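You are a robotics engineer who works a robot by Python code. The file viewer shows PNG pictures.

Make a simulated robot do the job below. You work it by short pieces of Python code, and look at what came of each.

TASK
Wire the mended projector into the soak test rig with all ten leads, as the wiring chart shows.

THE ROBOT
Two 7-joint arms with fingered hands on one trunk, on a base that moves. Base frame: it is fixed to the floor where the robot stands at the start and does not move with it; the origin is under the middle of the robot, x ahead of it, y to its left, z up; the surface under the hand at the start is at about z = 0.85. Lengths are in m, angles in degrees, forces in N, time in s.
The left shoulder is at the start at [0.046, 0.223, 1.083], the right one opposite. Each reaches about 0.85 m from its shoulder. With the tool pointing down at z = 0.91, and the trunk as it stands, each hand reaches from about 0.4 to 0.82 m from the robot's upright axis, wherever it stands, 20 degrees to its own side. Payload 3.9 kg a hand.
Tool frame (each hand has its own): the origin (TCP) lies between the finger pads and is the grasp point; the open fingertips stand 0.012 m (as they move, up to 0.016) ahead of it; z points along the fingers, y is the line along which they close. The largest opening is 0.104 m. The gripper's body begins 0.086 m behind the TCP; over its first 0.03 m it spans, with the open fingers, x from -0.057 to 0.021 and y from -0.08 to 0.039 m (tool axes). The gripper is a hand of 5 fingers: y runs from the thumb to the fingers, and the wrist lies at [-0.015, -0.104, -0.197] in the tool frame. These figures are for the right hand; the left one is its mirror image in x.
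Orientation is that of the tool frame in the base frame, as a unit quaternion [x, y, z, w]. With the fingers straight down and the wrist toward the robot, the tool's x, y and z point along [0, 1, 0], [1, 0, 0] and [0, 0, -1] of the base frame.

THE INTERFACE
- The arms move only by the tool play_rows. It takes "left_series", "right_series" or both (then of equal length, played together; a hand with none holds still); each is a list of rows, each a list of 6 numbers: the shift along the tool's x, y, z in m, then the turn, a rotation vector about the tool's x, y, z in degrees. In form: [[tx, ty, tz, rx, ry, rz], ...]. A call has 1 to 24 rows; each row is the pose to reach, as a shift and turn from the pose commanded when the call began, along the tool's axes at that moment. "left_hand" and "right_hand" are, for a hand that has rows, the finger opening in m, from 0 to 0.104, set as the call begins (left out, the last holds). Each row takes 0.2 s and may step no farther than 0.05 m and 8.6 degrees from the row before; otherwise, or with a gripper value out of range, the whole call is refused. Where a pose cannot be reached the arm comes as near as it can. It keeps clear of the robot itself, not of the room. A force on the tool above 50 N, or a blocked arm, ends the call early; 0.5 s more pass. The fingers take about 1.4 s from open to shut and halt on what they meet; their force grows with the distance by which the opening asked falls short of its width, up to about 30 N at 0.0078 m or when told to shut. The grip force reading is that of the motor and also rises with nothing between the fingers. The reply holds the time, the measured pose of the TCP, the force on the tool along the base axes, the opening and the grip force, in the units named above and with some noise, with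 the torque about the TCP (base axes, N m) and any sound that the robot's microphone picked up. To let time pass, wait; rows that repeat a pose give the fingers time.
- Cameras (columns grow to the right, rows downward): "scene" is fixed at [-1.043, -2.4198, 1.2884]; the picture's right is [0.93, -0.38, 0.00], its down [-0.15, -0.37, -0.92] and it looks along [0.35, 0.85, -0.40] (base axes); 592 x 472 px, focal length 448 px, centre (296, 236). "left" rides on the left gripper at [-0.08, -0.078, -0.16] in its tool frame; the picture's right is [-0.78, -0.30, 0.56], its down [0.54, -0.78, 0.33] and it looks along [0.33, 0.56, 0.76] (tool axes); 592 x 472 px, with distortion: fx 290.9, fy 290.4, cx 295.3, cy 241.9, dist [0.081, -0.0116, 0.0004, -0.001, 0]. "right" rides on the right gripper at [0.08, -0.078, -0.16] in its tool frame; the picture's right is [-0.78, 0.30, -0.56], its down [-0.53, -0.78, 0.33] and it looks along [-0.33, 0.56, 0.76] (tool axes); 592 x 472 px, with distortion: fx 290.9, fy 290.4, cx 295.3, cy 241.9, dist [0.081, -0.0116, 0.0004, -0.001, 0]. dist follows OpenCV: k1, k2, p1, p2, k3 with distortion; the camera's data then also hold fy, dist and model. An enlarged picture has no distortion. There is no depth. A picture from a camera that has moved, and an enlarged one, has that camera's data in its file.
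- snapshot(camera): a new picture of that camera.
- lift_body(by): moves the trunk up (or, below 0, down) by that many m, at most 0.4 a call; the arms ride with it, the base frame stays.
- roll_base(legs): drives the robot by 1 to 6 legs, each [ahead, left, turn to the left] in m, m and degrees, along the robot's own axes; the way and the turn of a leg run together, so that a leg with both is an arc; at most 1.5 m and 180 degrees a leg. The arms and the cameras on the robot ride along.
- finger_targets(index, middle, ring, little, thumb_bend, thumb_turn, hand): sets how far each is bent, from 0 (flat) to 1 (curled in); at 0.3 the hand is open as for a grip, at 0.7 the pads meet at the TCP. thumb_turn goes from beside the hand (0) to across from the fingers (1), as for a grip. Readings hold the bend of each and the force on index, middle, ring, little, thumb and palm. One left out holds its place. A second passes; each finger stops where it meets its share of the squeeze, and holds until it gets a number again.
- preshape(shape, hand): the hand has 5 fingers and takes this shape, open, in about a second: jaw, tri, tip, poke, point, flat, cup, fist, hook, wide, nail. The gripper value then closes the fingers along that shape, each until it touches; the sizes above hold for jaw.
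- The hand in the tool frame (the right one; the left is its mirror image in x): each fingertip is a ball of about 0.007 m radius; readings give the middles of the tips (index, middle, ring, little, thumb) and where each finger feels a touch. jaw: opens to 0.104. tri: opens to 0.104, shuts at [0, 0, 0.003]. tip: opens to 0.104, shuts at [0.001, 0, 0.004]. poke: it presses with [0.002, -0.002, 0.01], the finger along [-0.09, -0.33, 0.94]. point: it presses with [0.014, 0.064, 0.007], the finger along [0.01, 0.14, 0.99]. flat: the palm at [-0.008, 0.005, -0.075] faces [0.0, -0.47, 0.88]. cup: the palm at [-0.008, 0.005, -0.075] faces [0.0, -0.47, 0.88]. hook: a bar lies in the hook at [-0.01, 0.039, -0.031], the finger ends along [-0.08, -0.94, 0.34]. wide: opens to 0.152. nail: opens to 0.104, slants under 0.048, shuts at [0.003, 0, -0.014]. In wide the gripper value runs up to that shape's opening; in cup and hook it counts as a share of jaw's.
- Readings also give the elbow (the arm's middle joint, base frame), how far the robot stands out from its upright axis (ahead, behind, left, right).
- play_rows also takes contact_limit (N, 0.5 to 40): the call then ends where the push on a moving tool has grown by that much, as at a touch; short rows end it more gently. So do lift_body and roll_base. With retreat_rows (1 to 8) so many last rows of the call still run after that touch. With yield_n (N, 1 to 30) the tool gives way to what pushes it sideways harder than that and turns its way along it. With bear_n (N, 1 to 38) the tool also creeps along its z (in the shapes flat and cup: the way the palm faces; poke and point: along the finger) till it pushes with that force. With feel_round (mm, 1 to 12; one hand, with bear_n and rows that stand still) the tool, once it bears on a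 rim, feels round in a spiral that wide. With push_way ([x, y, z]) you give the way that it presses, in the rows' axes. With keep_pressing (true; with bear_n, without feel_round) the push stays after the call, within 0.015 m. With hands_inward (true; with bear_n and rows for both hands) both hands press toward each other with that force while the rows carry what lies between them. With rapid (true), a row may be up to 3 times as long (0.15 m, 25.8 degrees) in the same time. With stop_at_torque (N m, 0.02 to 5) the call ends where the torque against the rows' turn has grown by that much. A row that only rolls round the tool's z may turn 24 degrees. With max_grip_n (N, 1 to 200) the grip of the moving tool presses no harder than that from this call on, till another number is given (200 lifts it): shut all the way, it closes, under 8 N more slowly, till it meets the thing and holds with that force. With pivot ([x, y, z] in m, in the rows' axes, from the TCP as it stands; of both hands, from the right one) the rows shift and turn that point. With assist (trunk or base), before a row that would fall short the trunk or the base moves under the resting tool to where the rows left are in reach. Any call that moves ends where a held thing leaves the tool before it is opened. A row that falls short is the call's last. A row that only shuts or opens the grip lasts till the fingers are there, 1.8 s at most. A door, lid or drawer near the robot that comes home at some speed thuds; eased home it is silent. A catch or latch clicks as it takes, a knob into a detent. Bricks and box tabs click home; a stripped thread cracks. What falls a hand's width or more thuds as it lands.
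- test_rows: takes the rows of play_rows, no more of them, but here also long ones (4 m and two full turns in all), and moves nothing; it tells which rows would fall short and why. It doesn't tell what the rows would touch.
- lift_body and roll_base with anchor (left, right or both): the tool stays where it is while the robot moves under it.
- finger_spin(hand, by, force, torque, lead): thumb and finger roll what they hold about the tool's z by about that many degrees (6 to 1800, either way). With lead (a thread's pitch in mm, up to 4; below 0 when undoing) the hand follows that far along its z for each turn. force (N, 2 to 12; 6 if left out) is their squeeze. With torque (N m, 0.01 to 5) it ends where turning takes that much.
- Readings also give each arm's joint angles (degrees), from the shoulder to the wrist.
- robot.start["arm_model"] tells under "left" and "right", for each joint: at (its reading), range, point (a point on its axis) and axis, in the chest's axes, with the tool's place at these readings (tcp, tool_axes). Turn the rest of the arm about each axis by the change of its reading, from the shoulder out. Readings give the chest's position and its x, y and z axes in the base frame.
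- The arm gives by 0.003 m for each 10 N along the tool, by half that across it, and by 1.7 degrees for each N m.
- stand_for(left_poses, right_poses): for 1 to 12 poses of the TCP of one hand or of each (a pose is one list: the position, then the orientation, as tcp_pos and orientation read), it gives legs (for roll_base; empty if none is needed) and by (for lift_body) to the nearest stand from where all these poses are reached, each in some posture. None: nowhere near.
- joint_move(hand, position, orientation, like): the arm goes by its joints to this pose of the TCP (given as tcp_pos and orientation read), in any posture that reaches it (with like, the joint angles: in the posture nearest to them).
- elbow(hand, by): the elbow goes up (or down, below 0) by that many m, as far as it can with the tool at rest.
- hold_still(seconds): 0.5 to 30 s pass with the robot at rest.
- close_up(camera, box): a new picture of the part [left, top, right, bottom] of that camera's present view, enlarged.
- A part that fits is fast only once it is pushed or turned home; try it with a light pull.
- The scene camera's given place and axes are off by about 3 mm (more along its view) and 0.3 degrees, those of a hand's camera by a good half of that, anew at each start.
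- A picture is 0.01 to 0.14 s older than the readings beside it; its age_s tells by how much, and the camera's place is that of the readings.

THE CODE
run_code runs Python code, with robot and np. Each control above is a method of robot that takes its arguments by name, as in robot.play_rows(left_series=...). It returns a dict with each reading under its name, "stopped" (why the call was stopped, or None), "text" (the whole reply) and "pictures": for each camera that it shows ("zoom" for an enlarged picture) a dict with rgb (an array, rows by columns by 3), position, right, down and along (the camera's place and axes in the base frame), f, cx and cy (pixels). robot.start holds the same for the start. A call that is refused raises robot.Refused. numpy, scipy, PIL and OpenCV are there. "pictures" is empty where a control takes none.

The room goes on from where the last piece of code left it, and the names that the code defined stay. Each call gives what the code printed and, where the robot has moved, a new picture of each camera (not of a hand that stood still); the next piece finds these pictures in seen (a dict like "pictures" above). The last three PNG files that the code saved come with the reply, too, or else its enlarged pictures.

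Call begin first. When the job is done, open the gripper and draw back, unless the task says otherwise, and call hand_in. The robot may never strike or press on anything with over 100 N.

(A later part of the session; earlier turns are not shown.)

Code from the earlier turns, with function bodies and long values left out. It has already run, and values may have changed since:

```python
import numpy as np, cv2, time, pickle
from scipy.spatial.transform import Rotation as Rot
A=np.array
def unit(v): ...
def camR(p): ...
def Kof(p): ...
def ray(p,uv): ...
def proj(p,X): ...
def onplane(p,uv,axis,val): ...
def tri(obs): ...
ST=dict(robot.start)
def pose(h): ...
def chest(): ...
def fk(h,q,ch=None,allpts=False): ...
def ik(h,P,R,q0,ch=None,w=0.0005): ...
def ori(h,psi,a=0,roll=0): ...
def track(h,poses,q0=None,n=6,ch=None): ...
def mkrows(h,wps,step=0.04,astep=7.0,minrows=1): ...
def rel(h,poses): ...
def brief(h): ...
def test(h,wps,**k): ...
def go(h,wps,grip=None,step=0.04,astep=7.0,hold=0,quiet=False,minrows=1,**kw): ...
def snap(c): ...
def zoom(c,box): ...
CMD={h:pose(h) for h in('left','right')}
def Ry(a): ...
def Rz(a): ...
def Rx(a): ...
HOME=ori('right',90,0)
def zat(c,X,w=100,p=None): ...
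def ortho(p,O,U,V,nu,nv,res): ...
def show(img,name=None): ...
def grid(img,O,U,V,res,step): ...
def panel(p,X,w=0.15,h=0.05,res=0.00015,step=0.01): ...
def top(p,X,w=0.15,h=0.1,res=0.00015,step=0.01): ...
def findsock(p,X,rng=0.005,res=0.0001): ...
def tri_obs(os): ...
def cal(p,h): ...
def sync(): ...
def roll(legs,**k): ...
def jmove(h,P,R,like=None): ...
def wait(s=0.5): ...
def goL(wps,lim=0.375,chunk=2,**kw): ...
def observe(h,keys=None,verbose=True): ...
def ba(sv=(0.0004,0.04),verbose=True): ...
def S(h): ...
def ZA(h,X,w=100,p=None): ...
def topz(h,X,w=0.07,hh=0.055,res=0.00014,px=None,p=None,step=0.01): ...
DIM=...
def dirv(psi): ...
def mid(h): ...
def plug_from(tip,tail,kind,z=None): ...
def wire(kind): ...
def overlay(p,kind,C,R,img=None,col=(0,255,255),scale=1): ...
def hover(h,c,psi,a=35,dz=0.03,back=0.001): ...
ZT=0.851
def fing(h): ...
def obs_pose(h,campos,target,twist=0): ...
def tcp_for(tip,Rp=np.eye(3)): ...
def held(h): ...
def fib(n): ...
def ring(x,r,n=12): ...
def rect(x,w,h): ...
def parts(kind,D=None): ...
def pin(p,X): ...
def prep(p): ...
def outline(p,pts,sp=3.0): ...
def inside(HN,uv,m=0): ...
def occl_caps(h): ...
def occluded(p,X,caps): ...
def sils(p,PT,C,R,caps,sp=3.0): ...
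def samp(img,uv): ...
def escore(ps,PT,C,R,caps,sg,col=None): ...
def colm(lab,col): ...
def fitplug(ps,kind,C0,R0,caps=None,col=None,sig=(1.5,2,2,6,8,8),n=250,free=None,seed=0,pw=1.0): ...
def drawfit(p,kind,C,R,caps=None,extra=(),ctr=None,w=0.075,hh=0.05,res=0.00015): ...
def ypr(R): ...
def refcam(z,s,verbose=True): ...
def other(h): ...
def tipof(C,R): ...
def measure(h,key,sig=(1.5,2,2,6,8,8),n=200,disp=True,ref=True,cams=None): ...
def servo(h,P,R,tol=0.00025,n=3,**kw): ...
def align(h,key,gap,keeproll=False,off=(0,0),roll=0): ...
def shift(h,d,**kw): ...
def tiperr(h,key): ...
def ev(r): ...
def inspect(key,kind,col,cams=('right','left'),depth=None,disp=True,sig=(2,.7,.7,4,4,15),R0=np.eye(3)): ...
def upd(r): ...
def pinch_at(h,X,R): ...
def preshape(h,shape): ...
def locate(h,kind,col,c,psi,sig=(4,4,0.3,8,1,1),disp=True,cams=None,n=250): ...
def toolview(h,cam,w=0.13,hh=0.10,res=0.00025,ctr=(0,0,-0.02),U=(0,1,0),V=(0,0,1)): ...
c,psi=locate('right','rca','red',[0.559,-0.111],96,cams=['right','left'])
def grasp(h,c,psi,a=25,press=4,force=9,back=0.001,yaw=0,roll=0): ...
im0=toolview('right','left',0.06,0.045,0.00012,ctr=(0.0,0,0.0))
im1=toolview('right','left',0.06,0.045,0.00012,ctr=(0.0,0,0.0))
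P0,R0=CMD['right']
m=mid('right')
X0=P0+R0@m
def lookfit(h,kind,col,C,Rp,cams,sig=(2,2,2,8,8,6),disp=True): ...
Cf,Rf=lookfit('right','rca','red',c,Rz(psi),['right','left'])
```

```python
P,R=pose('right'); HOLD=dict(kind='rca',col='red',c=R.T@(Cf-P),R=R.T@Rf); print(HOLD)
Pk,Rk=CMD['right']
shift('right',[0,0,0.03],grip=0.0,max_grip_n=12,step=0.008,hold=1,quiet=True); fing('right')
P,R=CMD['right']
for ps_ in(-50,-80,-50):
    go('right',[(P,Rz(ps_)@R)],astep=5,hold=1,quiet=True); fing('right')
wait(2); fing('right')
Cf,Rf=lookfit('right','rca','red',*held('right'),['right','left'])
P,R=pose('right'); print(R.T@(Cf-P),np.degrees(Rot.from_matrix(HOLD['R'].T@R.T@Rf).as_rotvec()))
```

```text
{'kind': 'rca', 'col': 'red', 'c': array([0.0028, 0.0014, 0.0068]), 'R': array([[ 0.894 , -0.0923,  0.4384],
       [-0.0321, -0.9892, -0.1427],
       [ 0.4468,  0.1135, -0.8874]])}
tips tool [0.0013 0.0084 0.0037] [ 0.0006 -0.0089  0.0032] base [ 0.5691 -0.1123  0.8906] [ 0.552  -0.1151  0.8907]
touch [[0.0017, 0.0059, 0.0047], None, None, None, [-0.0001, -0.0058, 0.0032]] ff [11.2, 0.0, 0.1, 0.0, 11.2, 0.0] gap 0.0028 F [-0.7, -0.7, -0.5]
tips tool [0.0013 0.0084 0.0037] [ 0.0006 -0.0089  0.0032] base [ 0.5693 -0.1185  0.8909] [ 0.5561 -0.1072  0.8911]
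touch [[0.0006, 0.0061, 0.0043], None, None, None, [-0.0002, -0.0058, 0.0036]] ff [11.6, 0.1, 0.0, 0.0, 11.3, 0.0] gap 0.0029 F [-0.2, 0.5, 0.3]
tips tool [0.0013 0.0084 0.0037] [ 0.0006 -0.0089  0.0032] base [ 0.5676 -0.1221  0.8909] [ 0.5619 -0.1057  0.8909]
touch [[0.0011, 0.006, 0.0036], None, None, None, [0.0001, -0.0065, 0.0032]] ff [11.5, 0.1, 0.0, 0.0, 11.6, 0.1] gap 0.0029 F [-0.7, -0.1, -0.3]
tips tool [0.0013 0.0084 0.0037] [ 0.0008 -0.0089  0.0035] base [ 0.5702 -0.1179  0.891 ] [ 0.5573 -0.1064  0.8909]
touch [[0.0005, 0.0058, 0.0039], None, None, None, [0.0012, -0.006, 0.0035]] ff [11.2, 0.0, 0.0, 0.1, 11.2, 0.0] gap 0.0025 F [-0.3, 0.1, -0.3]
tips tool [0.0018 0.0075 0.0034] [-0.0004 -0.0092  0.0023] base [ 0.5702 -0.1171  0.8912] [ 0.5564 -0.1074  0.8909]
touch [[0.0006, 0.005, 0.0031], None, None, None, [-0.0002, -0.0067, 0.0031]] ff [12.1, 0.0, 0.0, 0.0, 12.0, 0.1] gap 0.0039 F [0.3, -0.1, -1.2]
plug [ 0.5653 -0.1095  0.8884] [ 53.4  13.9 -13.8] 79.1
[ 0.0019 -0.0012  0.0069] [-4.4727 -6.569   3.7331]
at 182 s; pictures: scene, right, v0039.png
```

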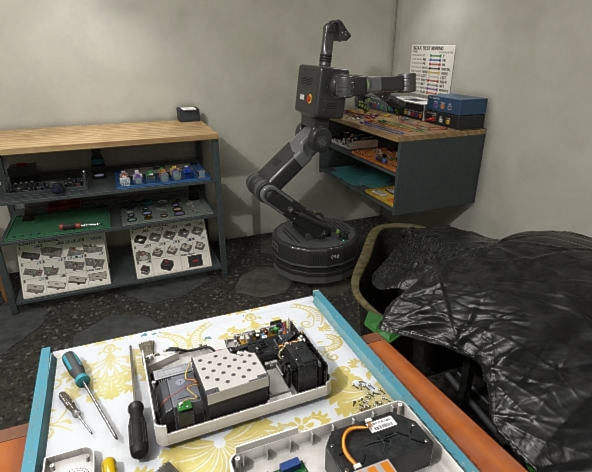

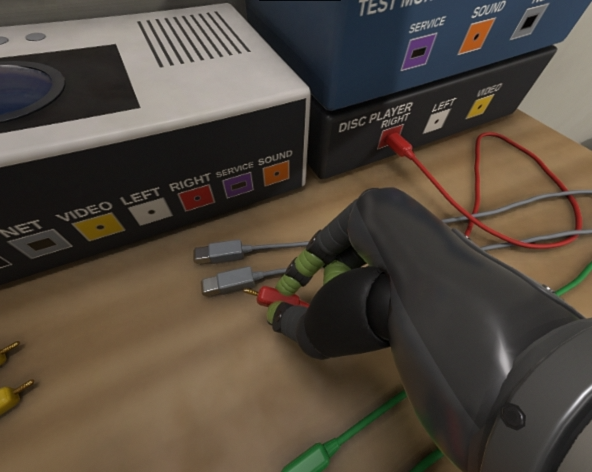

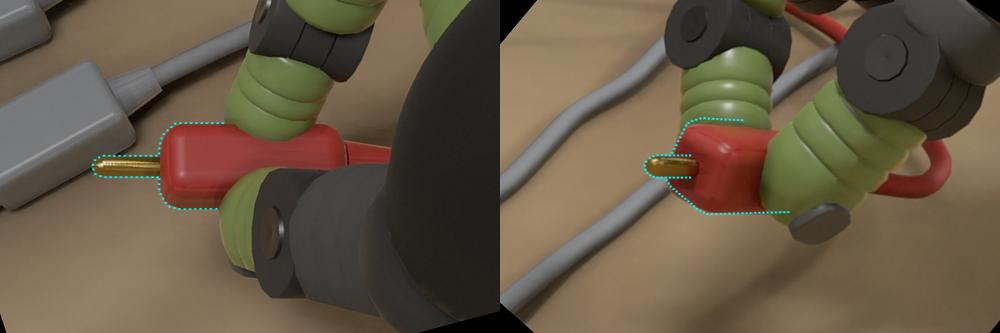

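```python
P,R=CMD['right']
go('right',[(P+[0,0.03,0.02],ori('right',94,38))],astep=5,hold=2,quiet=True); fing('right')
def plugview(h,cam,w=0.06,hh=0.045,res=0.00012):
    P,R=pose(h); X=P+R@mid(h); p=S(cam); d=unit(X-p['position']); z=ZA(cam,X,99,p)
    U=unit(R[:,1]-d*(d@R[:,1])); V=np.cross(d,U)
    if V[2]>0: U,V=-U,-V
    im=ortho(z,X,U,V,int(w/res),int(hh/res),res); im=(255*(im/255.)**0.7).astype('u1')
    for f in A(ST[h+'_fingertips'])[[0,4]]:
        Y=P+R@f-X; cv2.circle(im,(int(Y@U/res+w/res/2),int(Y@V/res+hh/res/2)),int(0.007/res),(0,255,255),1,cv2.LINE_AA)
    return im
a=plugview('right','left')
shift('right',[0,0,0],grip=0.0,max_grip_n=3,hold=4,quiet=True); fing('right')
b=plugview('right','left'); show(np.hstack([a,b]))
```

```text
tips tool [0.0019 0.0079 0.0044] [ 0.0015 -0.0091  0.0033] base [ 0.5674 -0.0807  0.9113] [ 0.5505 -0.0829  0.912 ]
touch [[0.0029, 0.0055, 0.0039], None, None, None, [0.0012, -0.006, 0.0022]] ff [11.3, 0.0, 0.0, 0.0, 11.3, 0.0] gap 0.0014 F [0.5, -0.8, -0.1]
tips tool [0.0013 0.0098 0.0041] [ 0.0013 -0.0108  0.0032] base [ 0.5698 -0.0813  0.9109] [ 0.5493 -0.0833  0.9116]
touch [[0.0005, 0.0054, 0.0036], None, None, None, [0.0016, -0.005, 0.0037]] ff [3.4, 0.0, 0.0, 0.1, 3.3, 0.1] gap 0.0053 F [-0.5, 0.5, -0.6]
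at 186 s; pictures: scene, right, v0040.png
```

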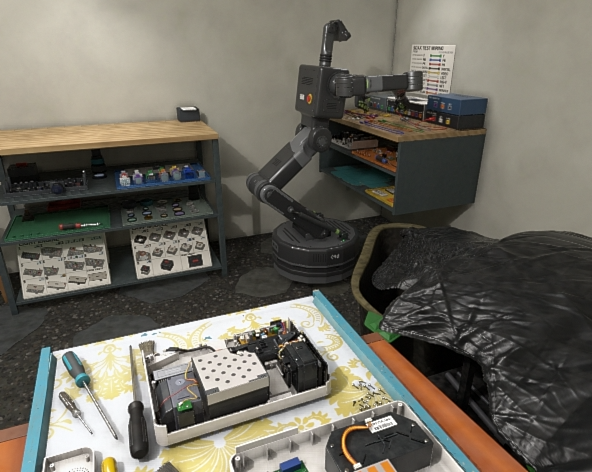

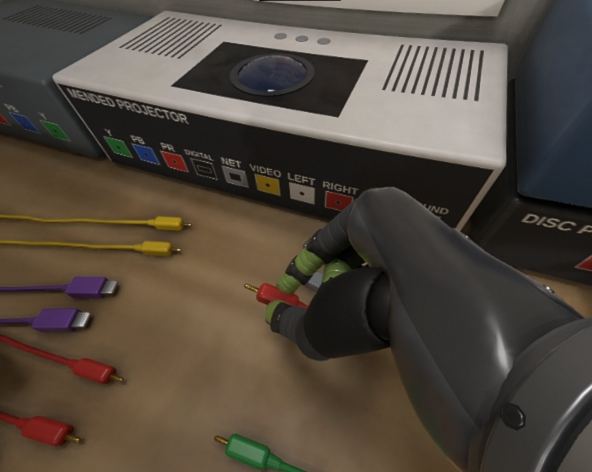

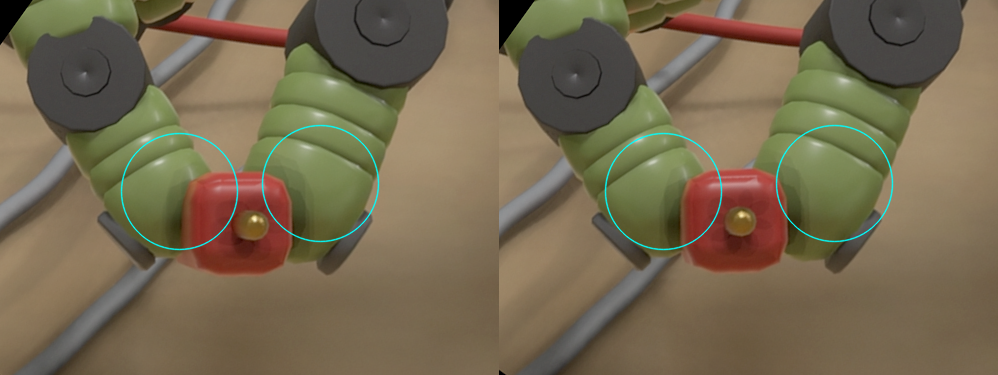

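```python
def setdown(h,xy,R,open_to=0.024,lift=0.03):
    X=A([xy[0],xy[1],ZT+0.022]); go(h,[(X-R@mid(h),R)],step=0.025,astep=5,quiet=True,hold=1)
    r=shift(h,[0,0,-0.016],step=0.003,contact_limit=2.0,quiet=True); print('down',pose(h)[0]+pose(h)[1]@mid(h),r['stopped'] and 'touch')
    shift(h,[0,0,0.001],grip=open_to,hold=2,quiet=True); shift(h,[0,0,lift],step=0.01,quiet=True)
setdown('right',[0.54,-0.125],ori('right',95,22))
go('right',[hover('right',[0.60,-0.095],85,a=15,dz=0.035)],grip=0.024); wait()
cb,psb=locate('right','net','grey',[0.609,-0.092],83)
p=S('right'); show(top(p,[0.58,-0.15,0.857],0.4,0.25,0.0005,0.02))
```

```text
down [ 0.5389 -0.1241  0.8597] touch
right P=[ 0.6009 -0.1001  0.8996] F=[0.1, 0.0, 0.9] gap=0.0236 gf=0.0 q=[107.2, 8.2, -106.1, 80.3, -115.0, 58.2, -85.7]
plug at [ 0.6068 -0.0915  0.8578] [79.  -0.8  0.1] 44.5
at 194 s; pictures: scene, right, v0041.png, v0042.png
```

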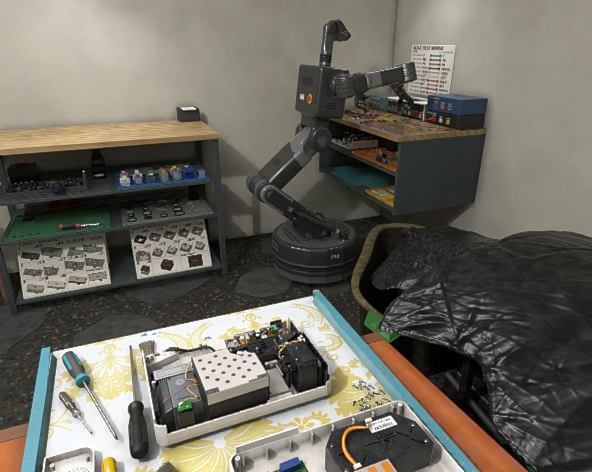

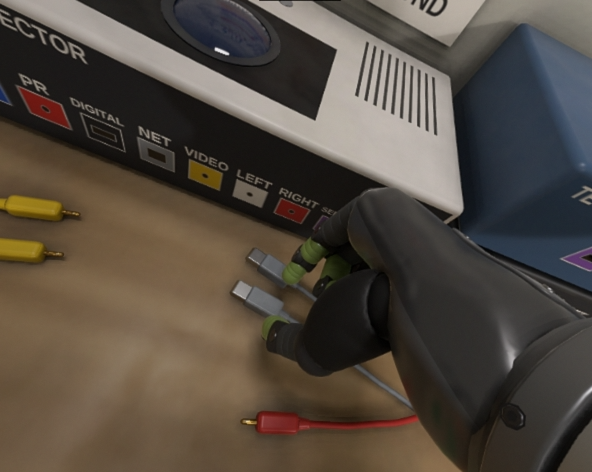

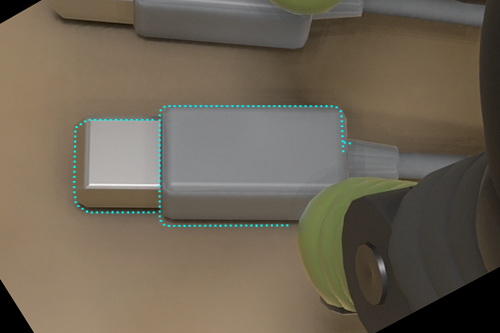

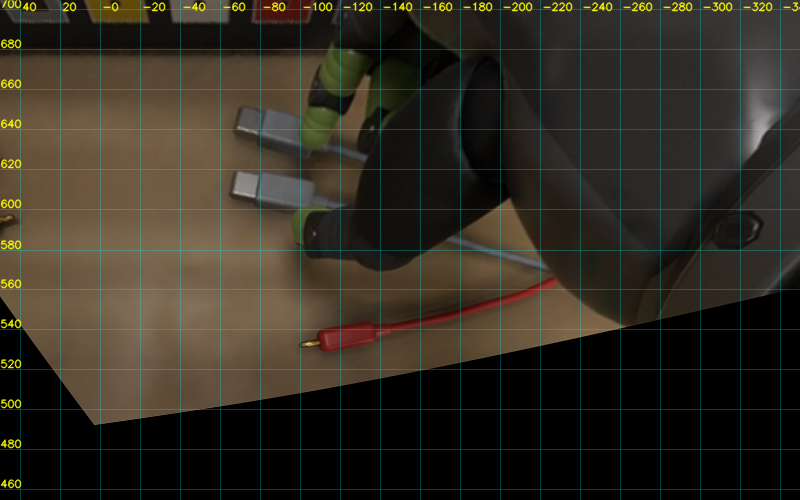

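```python
def fitdims(kind,col,views,keys=('L','W','H','nl','nw','nh')):
    # views: list of (picture, C, psi, caps)
    D0=dict(DIM[kind]); D0.setdefault('r',0.003 if kind in('rca','jack') else 0.0012); D0.setdefault('tl',0.0018); D0.setdefault('ts',0.0009)
    def un(x):
        D=dict(D0)
        for i,k in enumerate(keys): D[k]=D0[k]+x[i]/1000
        return D
    nk=len(keys)
    def f(x,sg):
        D=un(x); PT=parts(kind,D); t=0
        for j,(p,C,psi,caps) in enumerate(views):
            y=x[nk+3*j:nk+3*j+3]; t+=escore([prep(p)],PT,C+p['_R'][:,:2]@y[:2]/1000,Rz(psi+y[2]),caps,sg,col)
        return -t+0.3*(x@x)
    x=np.zeros(nk+3*len(views)); rng=np.random.default_rng(0); cov=np.eye(len(x))*0.6
    for it in range(22):
        sg=2.0 if it<10 else 0.8
        X=rng.multivariate_normal(x,cov,160); X[0]=x; v=A([f(a,sg) for a in X]); o=np.argsort(v)[:25]
        d=X[o]-x; x=X[o].mean(0); cov=0.55*cov+0.45*(0.5*d.T@d/25+0.5*np.cov(X[o].T))
    D=un(x); print(kind,{k:round(D[k]*1000,2) for k in keys},x[nk:].round(2),-f(x,.8))
    DIM[kind]=D
    show(np.hstack([drawfit(p,kind,C+p['_R'][:,:2]@x[nk+3*j:nk+3*j+2]/1000,Rz(psi+x[nk+3*j+2]),caps,ctr=C,w=0.06,hh=0.04) for j,(p,C,psi,caps) in enumerate(views)]))
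def viewof(c_,kind,col,c,psi,h='right',sig=(3,3,0.1,0.1,0.1,4)):
    c=A([c[0],c[1],ZT+DIM[kind]['H']/2]); p=S(c_); z=ZA(c_,c,max(99,0.09/np.linalg.norm(c-p['position'])*291),p); caps=occl_caps(h)
    C,R,sc=fitplug([z],kind,c,Rz(psi),caps,col,sig=sig); print(C,ypr(R),sc); return (z,C,ypr(R)[0],caps)
t0=time.time()
fitdims('net','grey',[viewof('right','net','grey',cb,psb),viewof('left','net','grey',cb,psb)]); print(time.time()-t0)
show(ZA('left',[0.523,0.094,0.856],200)['rgb'])
```

```text
[ 0.6067 -0.0929  0.8575] [79.3 -0.   0. ] 41.68865620409092
[ 0.6083 -0.0877  0.8575] [77.4  0.   0. ] 43.5529094697386
net {'L': np.float64(26.75), 'W': np.float64(14.29), 'H': np.float64(12.62), 'nl': np.float64(11.58), 'nw': np.float64(11.83), 'nh': np.float64(7.57)} [-0.39 -0.84 -0.58  0.46 -0.04  1.24] 126.08209494149217
19.45306968688965
at 194 s; pictures: v0043.png, v0044.png
```

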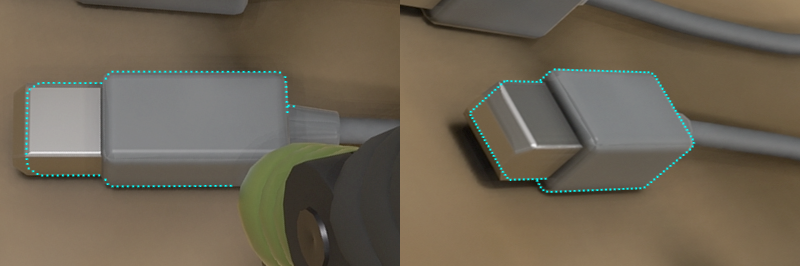

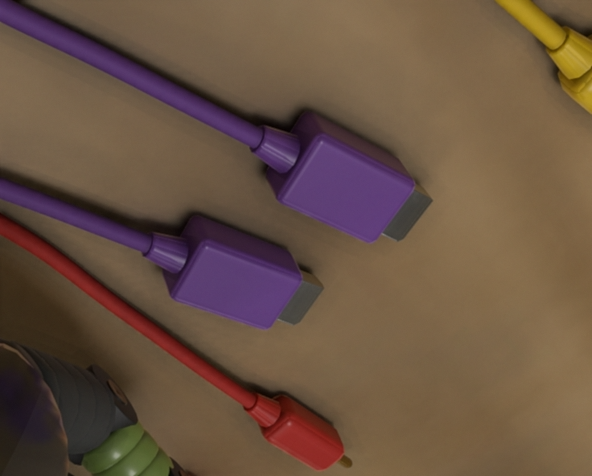

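```python
DIM['net']=dict(L=0.0272,W=0.0143,H=0.0125,nl=0.013,nw=0.0115,nh=0.0078,tl=0.0015,tsw=0.0003,tsh=0.0015)
DIM['rca'].update(L=0.0275,nl=0.0098)
def parts(kind,D=None):
    D=D or DIM[kind]; r=D.get('r',0.003 if kind in('rca','jack') else 0.0012); L=D['L']
    S_=np.vstack([fib(40),np.eye(3),-np.eye(3)]); hs=A([L,D['W'],D['H']])/2-r
    body=np.vstack([S_[(S_*A([a,b,c_])>=-1e-9).all(1)]*r+hs*A([a,b,c_]) for a in(-1,1) for b in(-1,1) for c_ in(-1,1)])
    xt=L/2+D['nl']
    if kind in('rca','jack'):
        q=D['nw']/2; nose=np.vstack([ring(L/2,q),ring(xt-q,q),ring(xt-q*.3,q*.71),[[xt,0,0]]])
    else:
        tl=D.get('tl',0.0015)
        nose=np.vstack([rect(L/2,D['nw'],D['nh']),rect(xt-tl,D['nw'],D['nh']),rect(xt,D['nw']-2*D.get('tsw',0.0003),D['nh']-2*D.get('tsh',0.001))])
    boot=np.vstack([ring(-L/2,0.0037),ring(-L/2-0.008,0.0028)])
    return [body,nose,boot]
def tips_base(h):
    P,R=pose(h); f=A(ST[h+'_fingertips']); return P+R@f[0],P+R@f[4]
def descend(h,kind,col,c,psi,side=0.0,extra=0.009,back=-0.001,relocate=True,roll=0,a0=0):
    # side>0 shifts the hand toward the fingers' side (tool +y)
    R=ori(h,psi,a0,roll); W=DIM[kind]['W']
    X=A([c[0],c[1],ZT+0.030]); go(h,[(X-R@mid(h),R)],grip=W+extra,quiet=True,hold=2,step=0.025,astep=6)
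    if relocate:
        wait(); c,psi=locate(h,kind,col,c,psi,sig=(2,2,0.2,3,.5,.5),disp=False,n=140); R=ori(h,psi,a0,roll)
    X=A([c[0],c[1],ZT+0.022])-dirv(psi)*back+R[:,1]*side; P=X-R@mid(h)
    Pm,Rm=pose(h); Pc,Rc=CMD[h]; go(h,[(Pc+P-Pm,R@Rm.T@Rc)],quiet=True,hold=1)
    e=P-pose(h)[0]; r=shift(h,[e[0],e[1],-0.018],step=0.003,contact_limit=3.5,quiet=True)
    zi,zt=[t[2] for t in tips_base(h)]; print('down: index z %.4f thumb z %.4f'%(zi,zt),ST.get(h+'_touch'),'xy err',(P-pose(h)[0])[:2]*1000)
    return c,psi,max(zi,zt)<0.8615
def closelift(h,kind,col,c,psi,tilt=38,force=7,lift=0.025,side=0.0,roll=0,a0=0):
    global HOLD
    shift(h,[0,0,-0.0008],hold=1,quiet=True)
    P0,R0=CMD[h]
    go(h,[(P0-R0[:,1]*side,R0)],grip=0.0,max_grip_n=4,hold=2,quiet=True); fing(h)
    P0,R0=CMD[h]; m=mid(h); X0=P0+R0@m; wp=[]
    for a in np.linspace(a0,tilt,5)[1:]:
        R=ori(h,psi,a,roll); dz=0.0006+0.0083*(np.cos(np.radians(a))-1)+0.006*np.sin(np.radians(a)); wp.append((X0+[0,0,dz]-R@m,R))
    go(h,wp,astep=4,quiet=True,hold=1)
    P,R=pose(h); Rp=Rz(psi)@Ry(-8); Cp=P+R@mid(h)+Rp@A([0.002,0,-0.0015])
    HOLD=dict(kind=kind,col=col,c=R.T@(Cp-P),R=R.T@Rp)
    shift(h,[0,0,lift],grip=0.0,max_grip_n=force,step=0.008,hold=1,quiet=True); fing(h)
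cb,psb,ok=descend('right','net','grey',cb,psb,side=-0.002)
if ok:
    closelift('right','net','grey',cb,psb,side=-0.002); wait()
    Cf,Rf=lookfit('right','net','grey',*held('right'),['right','left']); show(plugview('right','left'))
```

```text
plug at [ 0.6067 -0.0933  0.8575] [78.8 -0.   0.3] 65.5
down: index z 0.8580 thumb z 0.8598 [[0.0027, 0.0208, 0.0124], None, None, None, None] xy err [-2.2889  0.309 ]
tips tool [0.0009 0.0122 0.005 ] [ 0.0004 -0.0137  0.0029] base [ 0.6214 -0.0928  0.8572] [ 0.5959 -0.0882  0.8593]
touch [[0.0017, 0.0098, 0.0091], None, None, None, [0.0004, -0.0087, 0.0036]] ff [7.6, 0.0, 0.0, 0.0, 3.8, 0.0] gap 0.0103 F [1.2, 0.0, 4.4]
tips tool [0.001  0.0102 0.0052] [ 0.0003 -0.0123  0.0021] base [ 0.6194 -0.0921  0.8854] [ 0.5968 -0.0901  0.8874]
touch [[0.0008, 0.0087, 0.0049], None, None, None, [0.0014, -0.0064, 0.0032]] ff [6.3, 0.0, 0.0, 0.1, 6.2, 0.0] gap 0.0063 F [-0.6, 0.5, -0.1]
plug [ 0.6084 -0.0894  0.8844] [80.3 10.8  4.8] 37.9
at 206 s; pictures: scene, right, v0045.png, v0046.png
```

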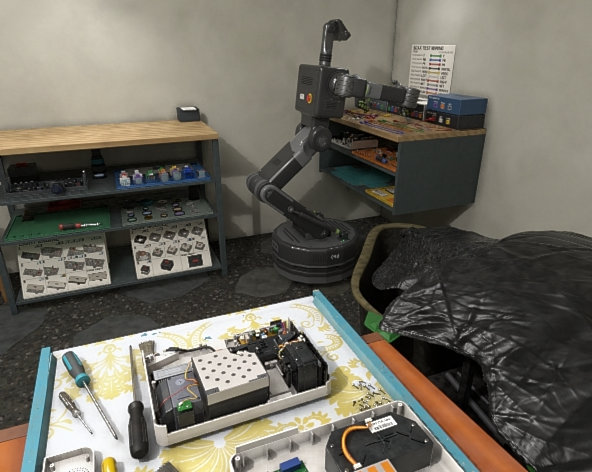

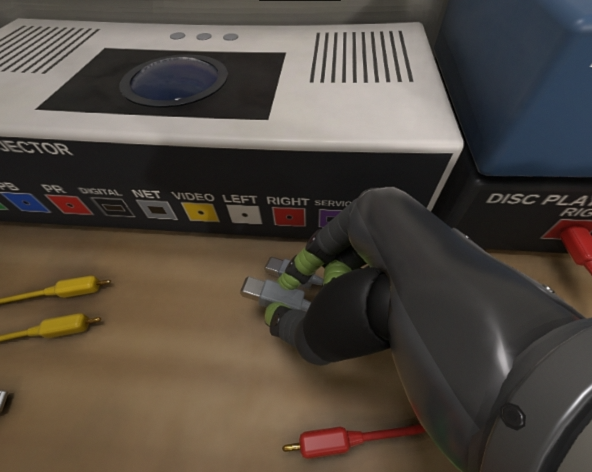

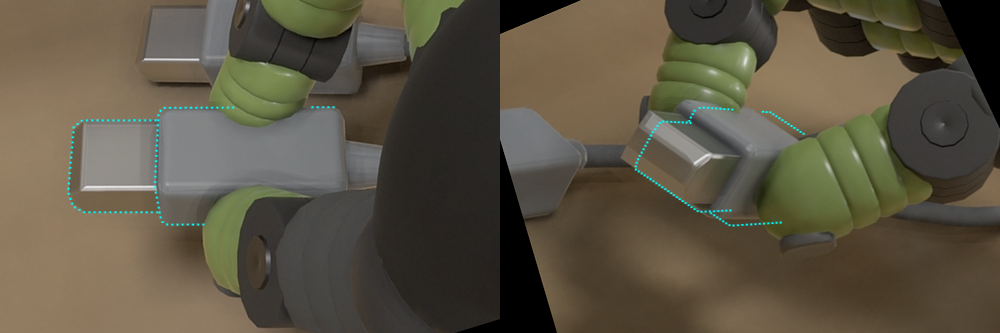

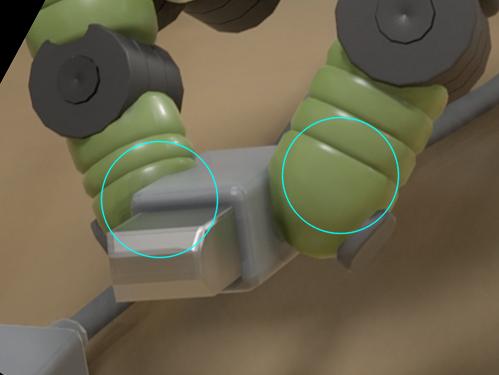

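```python
for xy,ps_ in(((0.57,-0.02),25),((0.56,-0.04),15),((0.56,-0.04),25)):
    R=ori('right',ps_,28); P=A([*xy,0.875]); print(xy,ps_,track('right',[(P,R)]),test('right',[(P,R),(P-[0,0,0.012],R)]).split('\n')[0])
print(brief('left'))
```

```text
(0.57, -0.02) 25 [(array([  89.,  -22.,  -90.,   54., -141.,  102.,  -34.]), np.float64(0.3), array([ 0.3359, -0.2587,  1.0553]))] every row is in reach
(0.56, -0.04) 15 [(array([  89.,  -22.,  -90.,   54., -138.,  108.,  -26.]), np.float64(2.0), array([ 0.336 , -0.2587,  1.0557]))] every row is in reach
(0.56, -0.04) 25 [(array([  86.,  -17.,  -86.,   62., -146.,  107.,  -33.]), np.float64(0.0), array([ 0.344 , -0.2835,  1.0388]))] every row is in reach
left P=[0.4642 0.0671 0.9281] F=[-0.3, -0.3, 0.3] gap=0.0304 gf=0.0 q=[65.7, 67.5, -56.3, 92.4, 123.7, -80.6, 106.9]
at 206 s; pictures: scene
```

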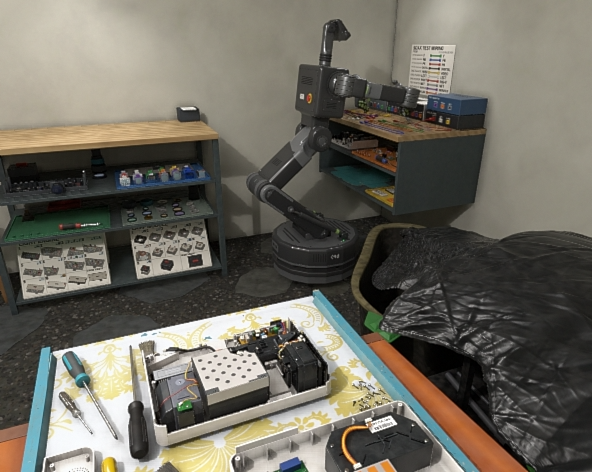

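```python
def ikbest(h,P,R,ch=None,seeds=None):
    m=1 if h=='right' else -1
    seeds=seeds or ([[90,20,-80,90,-130,100,-50],[110,30,-105,90,-120,80,-60]] if h=='right' else [[90,20,-80,90,50,-100,130],[70,40,-50,100,40,-90,90],[110,30,-105,90,60,-80,120]])
    rs=[ik(h,A(P,float),R,s_,ch) for s_ in seeds]; q,e=min(rs,key=lambda t:round(t[1],1))
    return q.round(0),round(e,1),fk(h,q,ch,True)[2][3]
cp,cR=chest()
for dz in(0,0.08):
  for dy in(0,-0.1):
    for ps_ in(0,20,40):
        print(dz,dy,ps_,ikbest('left',[0.56,-0.04,0.862],ori('left',ps_,0),(cp+[0,dy,dz],cR)))
```

```text
0 0 0 (array([  97.,   12.,  -98.,   70.,   72., -114.,  144.]), np.float64(0.0), array([0.366 , 0.0976, 1.0946]))
0 0 20 (array([ 100.,    7., -105.,   57.,   87., -114.,  157.]), np.float64(0.0), array([0.369 , 0.0668, 1.1099]))
0 0 40 (array([ 102.,    2., -114.,   43.,  103., -114.,  167.]), np.float64(0.0), array([0.3693, 0.0376, 1.1158]))
0 -0.1 0 (array([  95.,   27.,  -94.,   79.,   65., -114.,  137.]), np.float64(0.0), array([0.3416, 0.079 , 1.0833]))
0 -0.1 20 (array([  99.,   22., -102.,   67.,   80., -114.,  152.]), np.float64(0.0), array([0.3528, 0.0502, 1.1052]))
0 -0.1 40 (array([ 102.,   17., -110.,   54.,   95., -114.,  164.]), np.float64(0.0), array([0.3601, 0.0233, 1.1155]))
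0.08 0 0 (array([  82.,   11.,  -88.,   66.,   55., -114.,  142.]), np.float64(0.0), array([0.3573, 0.0908, 1.0955]))
0.08 0 20 (array([  86.,    6.,  -94.,   52.,   70., -114.,  155.]), np.float64(0.0), array([0.3641, 0.0607, 1.1137]))
0.08 0 40 (array([  88.,    1.,  -98.,   37.,   82., -114.,  165.]), np.float64(0.0), array([0.3654, 0.0296, 1.1215]))
0.08 -0.1 0 (array([  81.,   26.,  -86.,   75.,   52., -112.,  136.]), np.float64(0.0), array([0.3348, 0.071 , 1.0956]))
0.08 -0.1 20 (array([  84.,   21.,  -90.,   63.,   64., -114.,  150.]), np.float64(0.0), array([0.348 , 0.0436, 1.1079]))
0.08 -0.1 40 (array([  87.,   16.,  -95.,   49.,   77., -114.,  162.]), np.float64(0.0), array([0.3576, 0.0172, 1.1201]))
at 206 s; pictures: none, as the robot has not moved
```

```python
PARKL=([0.58,0.2,1.06],Rz(10)@Ry(-15)@HOME)
print(track('left',[PARKL]))
goL([(pose('left')[0]+[0.03,0.03,0.06],pose('left')[1]),PARKL],chunk=3); preshape('left','tip'); shift('left',[0,0,0],grip=0.024,quiet=True)
setdown('right',[0.56,-0.04],ori('right',22,28),open_to=0.026)
go('right',[([0.54,-0.09,0.92],ori('right',50,28))]); wait()
p=S('right'); show(top(p,[0.58,-0.1,0.857],0.4,0.25,0.0005,0.02))
```

```text
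[(array([ 94.,  65., -63., 101.,  58., -76.,  43.]), np.float64(0.0), array([0.1952, 0.3359, 1.097 ]))]
left P=[0.5797 0.1982 1.0602] F=[0.5, 0.2, 0.0] gap=0.0304 gf=0.1 q=[94.8, 65.0, -62.7, 101.4, 58.3, -77.4, 42.7] [0.1957, 0.3342, 1.0942]
down [ 0.5591 -0.0394  0.8603] touch
right P=[ 0.5403 -0.0907  0.9208] F=[0.1, 0.0, 0.4] gap=0.0253 gf=0.1 q=[97.8, 4.7, -92.3, 95.0, -133.8, 94.2, -40.6]
at 226 s; pictures: scene, right, left, v0047.png
```

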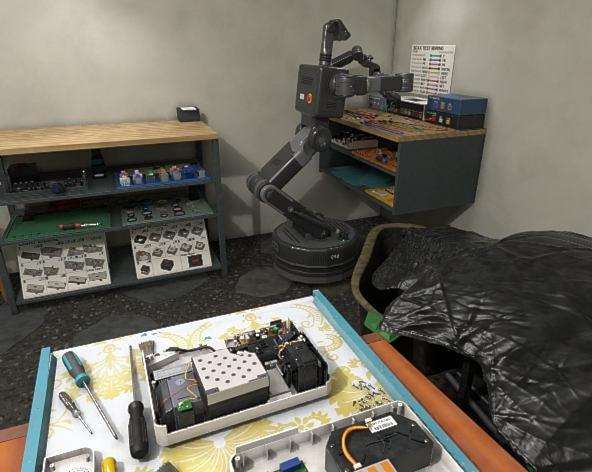

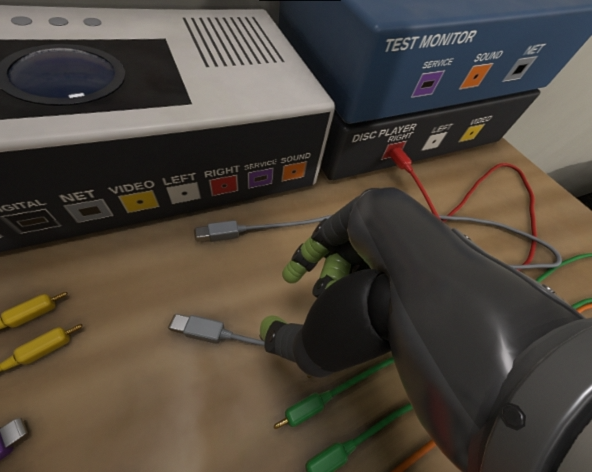

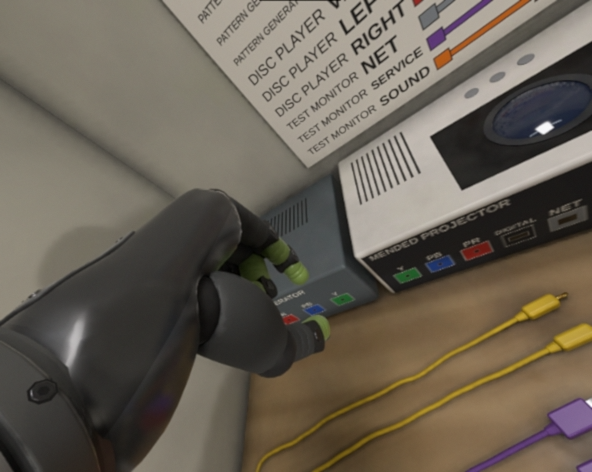

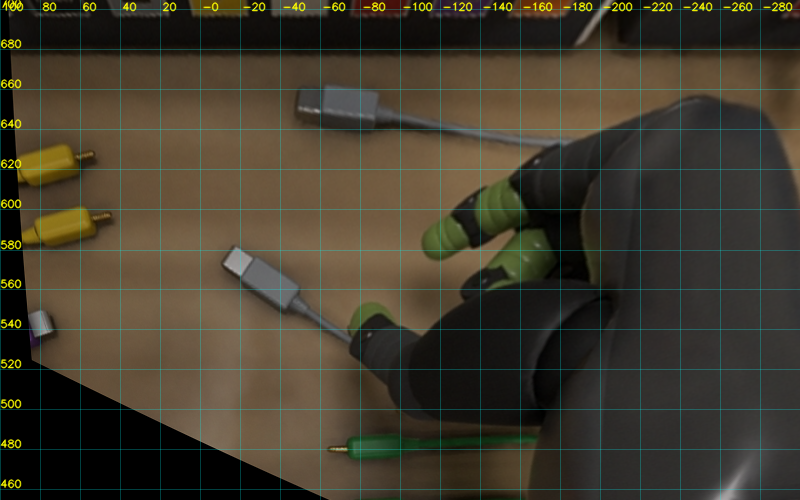

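```python
seeds=[[100,10,-105,50,95,-110,160],[100,10,-105,50,-85,110,-10],[110,20,-120,60,-70,100,0]]
for dz in(0,0.08,0.16):
  for X in([0.56,-0.035],[0.5,0.1]):
    for ps_ in(52,70,90):
        print(dz,X,ps_,ikbest('left',[*X,0.862],ori('left',ps_,0),(cp+[0,0,dz],cR),seeds))
for dz in(0.08,0.16):
    print('ins',dz,ikbest('left',[0.66,0.023,0.886],ori('left',0,28),(cp+[0,0,dz],cR),seeds),ikbest('left',[0.66,0.3,0.886],ori('left',0,28),(cp+[0,0,dz],cR),seeds))
print(test('left',[([0.56,-0.035,0.862],ori('left',52,0))]))
```

```text
0 [0.56, -0.035] 52 (array([ 104.,   -2., -129.,   35.,  122., -112.,  171.]), np.float64(0.0), array([0.3676, 0.0198, 1.1246]))
0 [0.56, -0.035] 70 (array([ 102.,   -6., -146.,   22.,  -35.,  114.,   -1.]), np.float64(0.1), array([ 0.3664, -0.0002,  1.1109]))
0 [0.56, -0.035] 90 (array([ 101.,   -4., -146.,   19.,  -25.,  114.,   15.]), np.float64(1.4), array([0.3683, 0.0133, 1.103 ]))
0 [0.5, 0.1] 52 (array([ 104.,   30., -109.,   72.,  -78.,  114.,    1.]), np.float64(0.0), array([0.3322, 0.1961, 1.1236]))
0 [0.5, 0.1] 70 (array([ 103.,   30., -109.,   65.,  -70.,  114.,   14.]), np.float64(0.0), array([0.3334, 0.1946, 1.1186]))
0 [0.5, 0.1] 90 (array([ 100.,   32., -104.,   60.,  -64.,  114.,   29.]), np.float64(0.0), array([0.3294, 0.2037, 1.1047]))
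0.08 [0.56, -0.035] 52 (array([  89.,   -2., -107.,   27.,   96., -113.,  170.]), np.float64(0.0), array([0.365 , 0.0129, 1.1276]))
0.08 [0.56, -0.035] 70 (array([  88.,   -9., -118.,    7.,  -68.,  114.,   -5.]), np.float64(2.0), array([ 0.3576, -0.0216,  1.1155]))
0.08 [0.56, -0.035] 90 (array([  87.,   -5., -104.,    7.,  -70.,  113.,   13.]), np.float64(4.3), array([ 0.3612, -0.0034,  1.1165]))
0.08 [0.5, 0.1] 52 (array([  95.,   29., -109.,   68.,  -84.,  108.,    1.]), np.float64(0.0), array([0.3375, 0.1873, 1.1573]))
0.08 [0.5, 0.1] 70 (array([  93.,   29., -107.,   61.,  -76.,  109.,   12.]), np.float64(0.0), array([0.3374, 0.1861, 1.1488]))
0.08 [0.5, 0.1] 90 (array([  91.,   30., -104.,   56.,  -69.,  107.,   26.]), np.float64(0.0), array([0.3336, 0.1926, 1.1419]))
0.16 [0.56, -0.035] 52 (array([  80.,  -11., -111.,    7.,   94., -104.,  161.]), np.float64(4.9), array([ 0.3442, -0.0346,  1.1551]))
0.16 [0.56, -0.035] 70 (array([  80.,   -8., -107.,    7.,  -80.,  104.,   -4.]), np.float64(10.8), array([ 0.3486, -0.02  ,  1.1578]))
0.16 [0.56, -0.035] 90 (array([  80.,   -5., -103.,    7.,  -74.,  103.,   12.]), np.float64(13.0), array([ 0.3522, -0.002 ,  1.1588]))
0.16 [0.5, 0.1] 52 (array([  86.,   25., -111.,   60.,  -87.,  101.,   -2.]), np.float64(0.0), array([0.3409, 0.166 , 1.1923]))
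0.16 [0.5, 0.1] 70 (array([  84.,   24., -107.,   52.,  -80.,  102.,    8.]), np.float64(0.0), array([0.3401, 0.1625, 1.1826]))
0.16 [0.5, 0.1] 90 (array([  82.,   25., -103.,   45.,  -73.,  102.,   20.]), np.float64(0.0), array([0.3365, 0.1665, 1.1748]))
ins 0.08 (array([  99.,   16., -118.,   69.,   60.,  -85.,  161.]), np.float64(0.0), array([0.362 , 0.118 , 1.1763])) (array([  99.,   45., -119.,   67.,   53.,  -64.,  141.]), np.float64(0.0), array([0.2855, 0.2657, 1.1746]))
ins 0.16 (array([  89.,   12., -120.,   60.,   56.,  -79.,  164.]), np.float64(0.0), array([0.3619, 0.0981, 1.2037])) (array([  88.,   41., -118.,   58.,   49.,  -57.,  145.]), np.float64(0.0), array([0.298 , 0.2455, 1.2073]))
every row is in reach
left fingertips at the last pose, as now bent (base frame): [[0.544, -0.026, 0.859], [0.557, -0.047, 0.91], [0.549, -0.061, 0.918], [0.543, -0.071, 0.925], [0.575, -0.05, 0.86]]
at 226 s; pictures: scene
```

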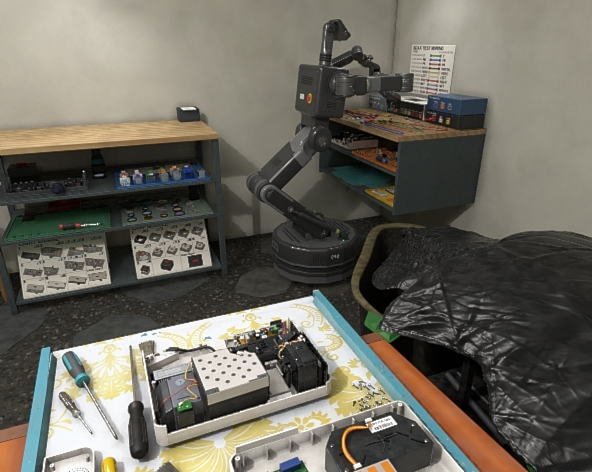

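```python
go('right',[([0.50,-0.2,1.02],ori('right',60,15)),([0.42,-0.55,1.08],ori('right',0,5))]); wait(); pa=S('right'); print(pa['position'])
show(pa['rgb'])
go('right',[([0.30,-0.68,1.05],ori('right',-50,5))]); wait(); pb=S('right'); print(pb['position'])
ps_=snap('scene'); show(zoom('scene',[240,170,480,361])['rgb'])
```

```text
right P=[ 0.4203 -0.5533  1.0761] F=[0.2, 0.3, -0.1] gap=0.0253 gf=0.0 q=[150.4, 55.2, -123.6, 110.6, -89.0, 115.6, -48.2]
[ 0.4862 -0.4796  1.2428]
!! stopped: None err 0.0993 28.1
right P=[ 0.3674 -0.6082  1.0628] F=[-0.1, 0.7, 0.1] gap=0.0253 gf=0.2 q=[166.8, 56.6, -146.4, 112.5, -81.4, 115.3, -34.0]
[ 0.4559 -0.5628  1.2284]
at 232 s; pictures: scene, right, v0048.png, v0049.png
```

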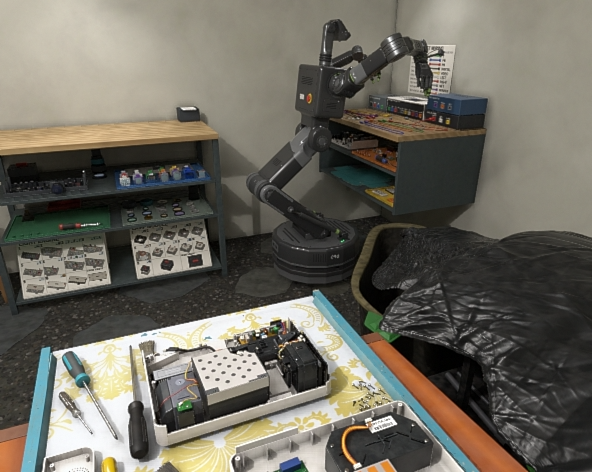

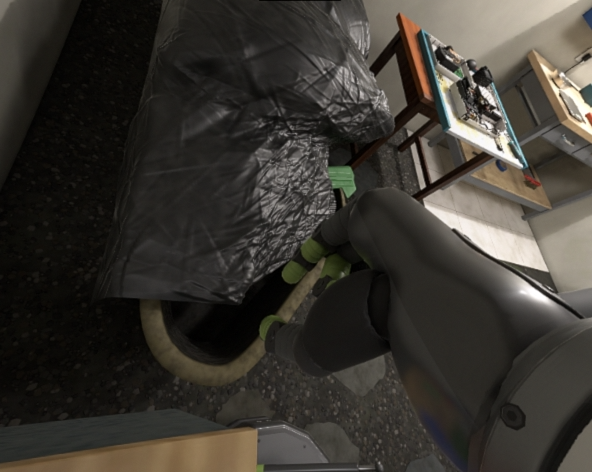

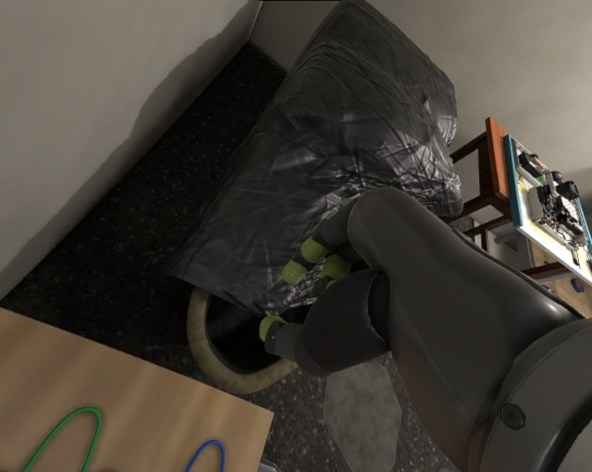

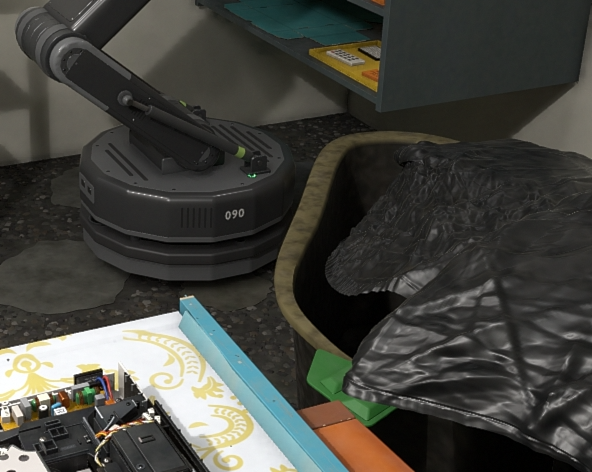

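```python
X,e=tri([(pb,(342,182)),(ps_,(378,324))]); print(X,e)
for zz in(X[2],X[2]+0.03):
    print([onplane(pb,uv,2,zz)[:2] for uv in((205,385),(150,355),(255,368),(95,298))],[onplane(ps_,uv,2,zz)[:2] for uv in((380,225),(353,290),(425,226))])
OBSR=obs_pose('right',[0.58,-0.33,1.02],[0.66,0.023,0.883],0); print(OBSR[0],ikbest('right',*OBSR),ikbest('right',*OBSR,seeds=[[70,50,-60,90,-116,68,-123],[70,50,-60,90,64,-68,57]]))
go('right',[([0.45,-0.5,1.05],ori('right',50,15))])
jmove('right',[0.47,-0.4,1.03],ori('right',90,10),like=[85,45,-65,115,-120,85,-110])
```

```text
[-0.2824 -1.3342  0.3985] [14.12, 14.12]
[array([ 0.2518, -0.5525]), array([ 0.3867, -0.6228]), array([ 0.1208, -0.587 ]), array([ 0.5213, -0.7482])] [array([ 0.2039, -0.5394]), array([-0.2599, -1.0872]), array([ 0.4167, -0.6412])]
[array([ 0.2592, -0.5528]), array([ 0.3892, -0.6207]), array([ 0.1329, -0.5861]), array([ 0.5189, -0.7415])] [array([ 0.1618, -0.6028]), array([-0.2863, -1.1321]), array([ 0.3675, -0.7012])]
[ 0.5188 -0.1634  0.9389] (array([ 60.,  30., -46.,  98., -92.,  70., -33.]), np.float64(0.0), array([ 0.2841, -0.5549,  0.9326])) (array([ 65.,  34., -54.,  98., -87.,  65., -33.]), np.float64(0.0), array([ 0.2884, -0.5707,  0.9564]))
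right P=[ 0.4519 -0.4989  1.0517] F=[-0.8, 0.1, 0.6] gap=0.0253 gf=0.0 q=[145.3, 70.6, -116.2, 124.7, -103.7, 86.2, -84.4]
None right P=[ 0.4705 -0.3992  1.0295] F=[0.2, 0.3, 0.1] gap=0.0253 gf=0.0 q=[90.5, 60.5, -56.0, 120.3, -105.1, 88.8, -121.1] [0.2204, -0.6781, 1.0861]
at 237 s; pictures: scene, right
```

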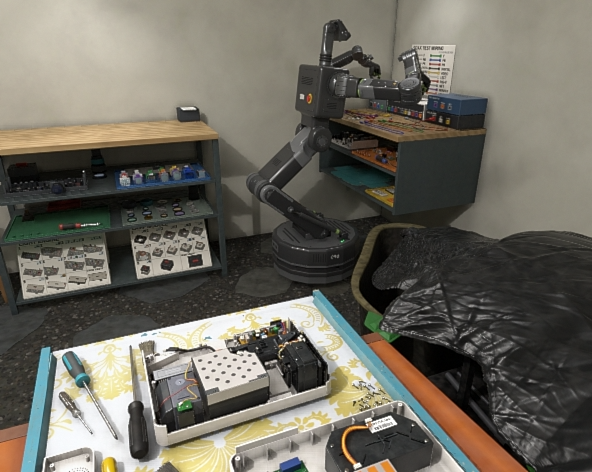

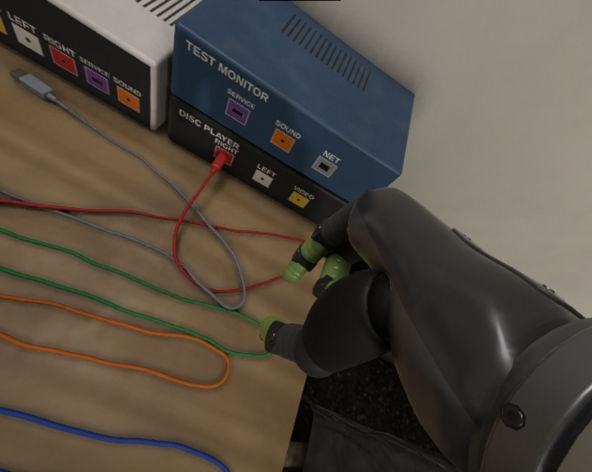

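```python
roll([[0,-0.06,0]])
P,R=A([0.53,0.05,1.05]),ori('left',-45,15)
q,e,el=ikbest('left',P,R,seeds=[[100,40,-80,100,-120,90,-70]]); print(q,e,el)
q0=A(ST['left_joint angles'])
for s_ in np.linspace(0,1,7):
    o=fk('left',q0+(q-q0)*s_,allpts=True); print(o[0],o[2][3],o[2][5])
try: jmove('left',P,R,like=q)
except robot.Refused as ex: print('refused',ex)
```

```text
base None [0.0022, -0.2401, -0.1] [0.618, 0.41, 0.585, 0.578]
[ 108.   57.  -77.  109. -116.   99.  -84.] 0.0 [0.2312 0.2459 1.1364]
[0.5769 0.1347 1.0633] [0.1948 0.2718 1.0988] [0.4253 0.1229 1.2274]
[0.6447 0.1241 1.1947] [0.2016 0.268  1.1039] [0.4245 0.1059 1.2299]
[0.6271 0.0394 1.3092] [0.2081 0.2639 1.1095] [0.4229 0.089  1.2323]
[ 0.5626 -0.0798  1.3165] [0.2143 0.2598 1.1156] [0.4206 0.0723 1.2345]
[ 0.518  -0.1423  1.2113] [0.2201 0.2554 1.1222] [0.4175 0.056  1.2365]
[ 0.5218 -0.0868  1.089 ] [0.2255 0.251  1.1292] [0.4138 0.0401 1.2382]
[0.5313 0.0526 1.0541] [0.2305 0.2463 1.1366] [0.4095 0.0246 1.2396]
None left P=[0.5306 0.0504 1.05  ] F=[-0.4, 0.3, 0.7] gap=0.0222 gf=0.0 q=[105.4, 56.7, -74.8, 110.0, -116.8, 100.1, -84.3] [0.2322, 0.2486, 1.1308]
at 244 s; pictures: scene, right, left
```

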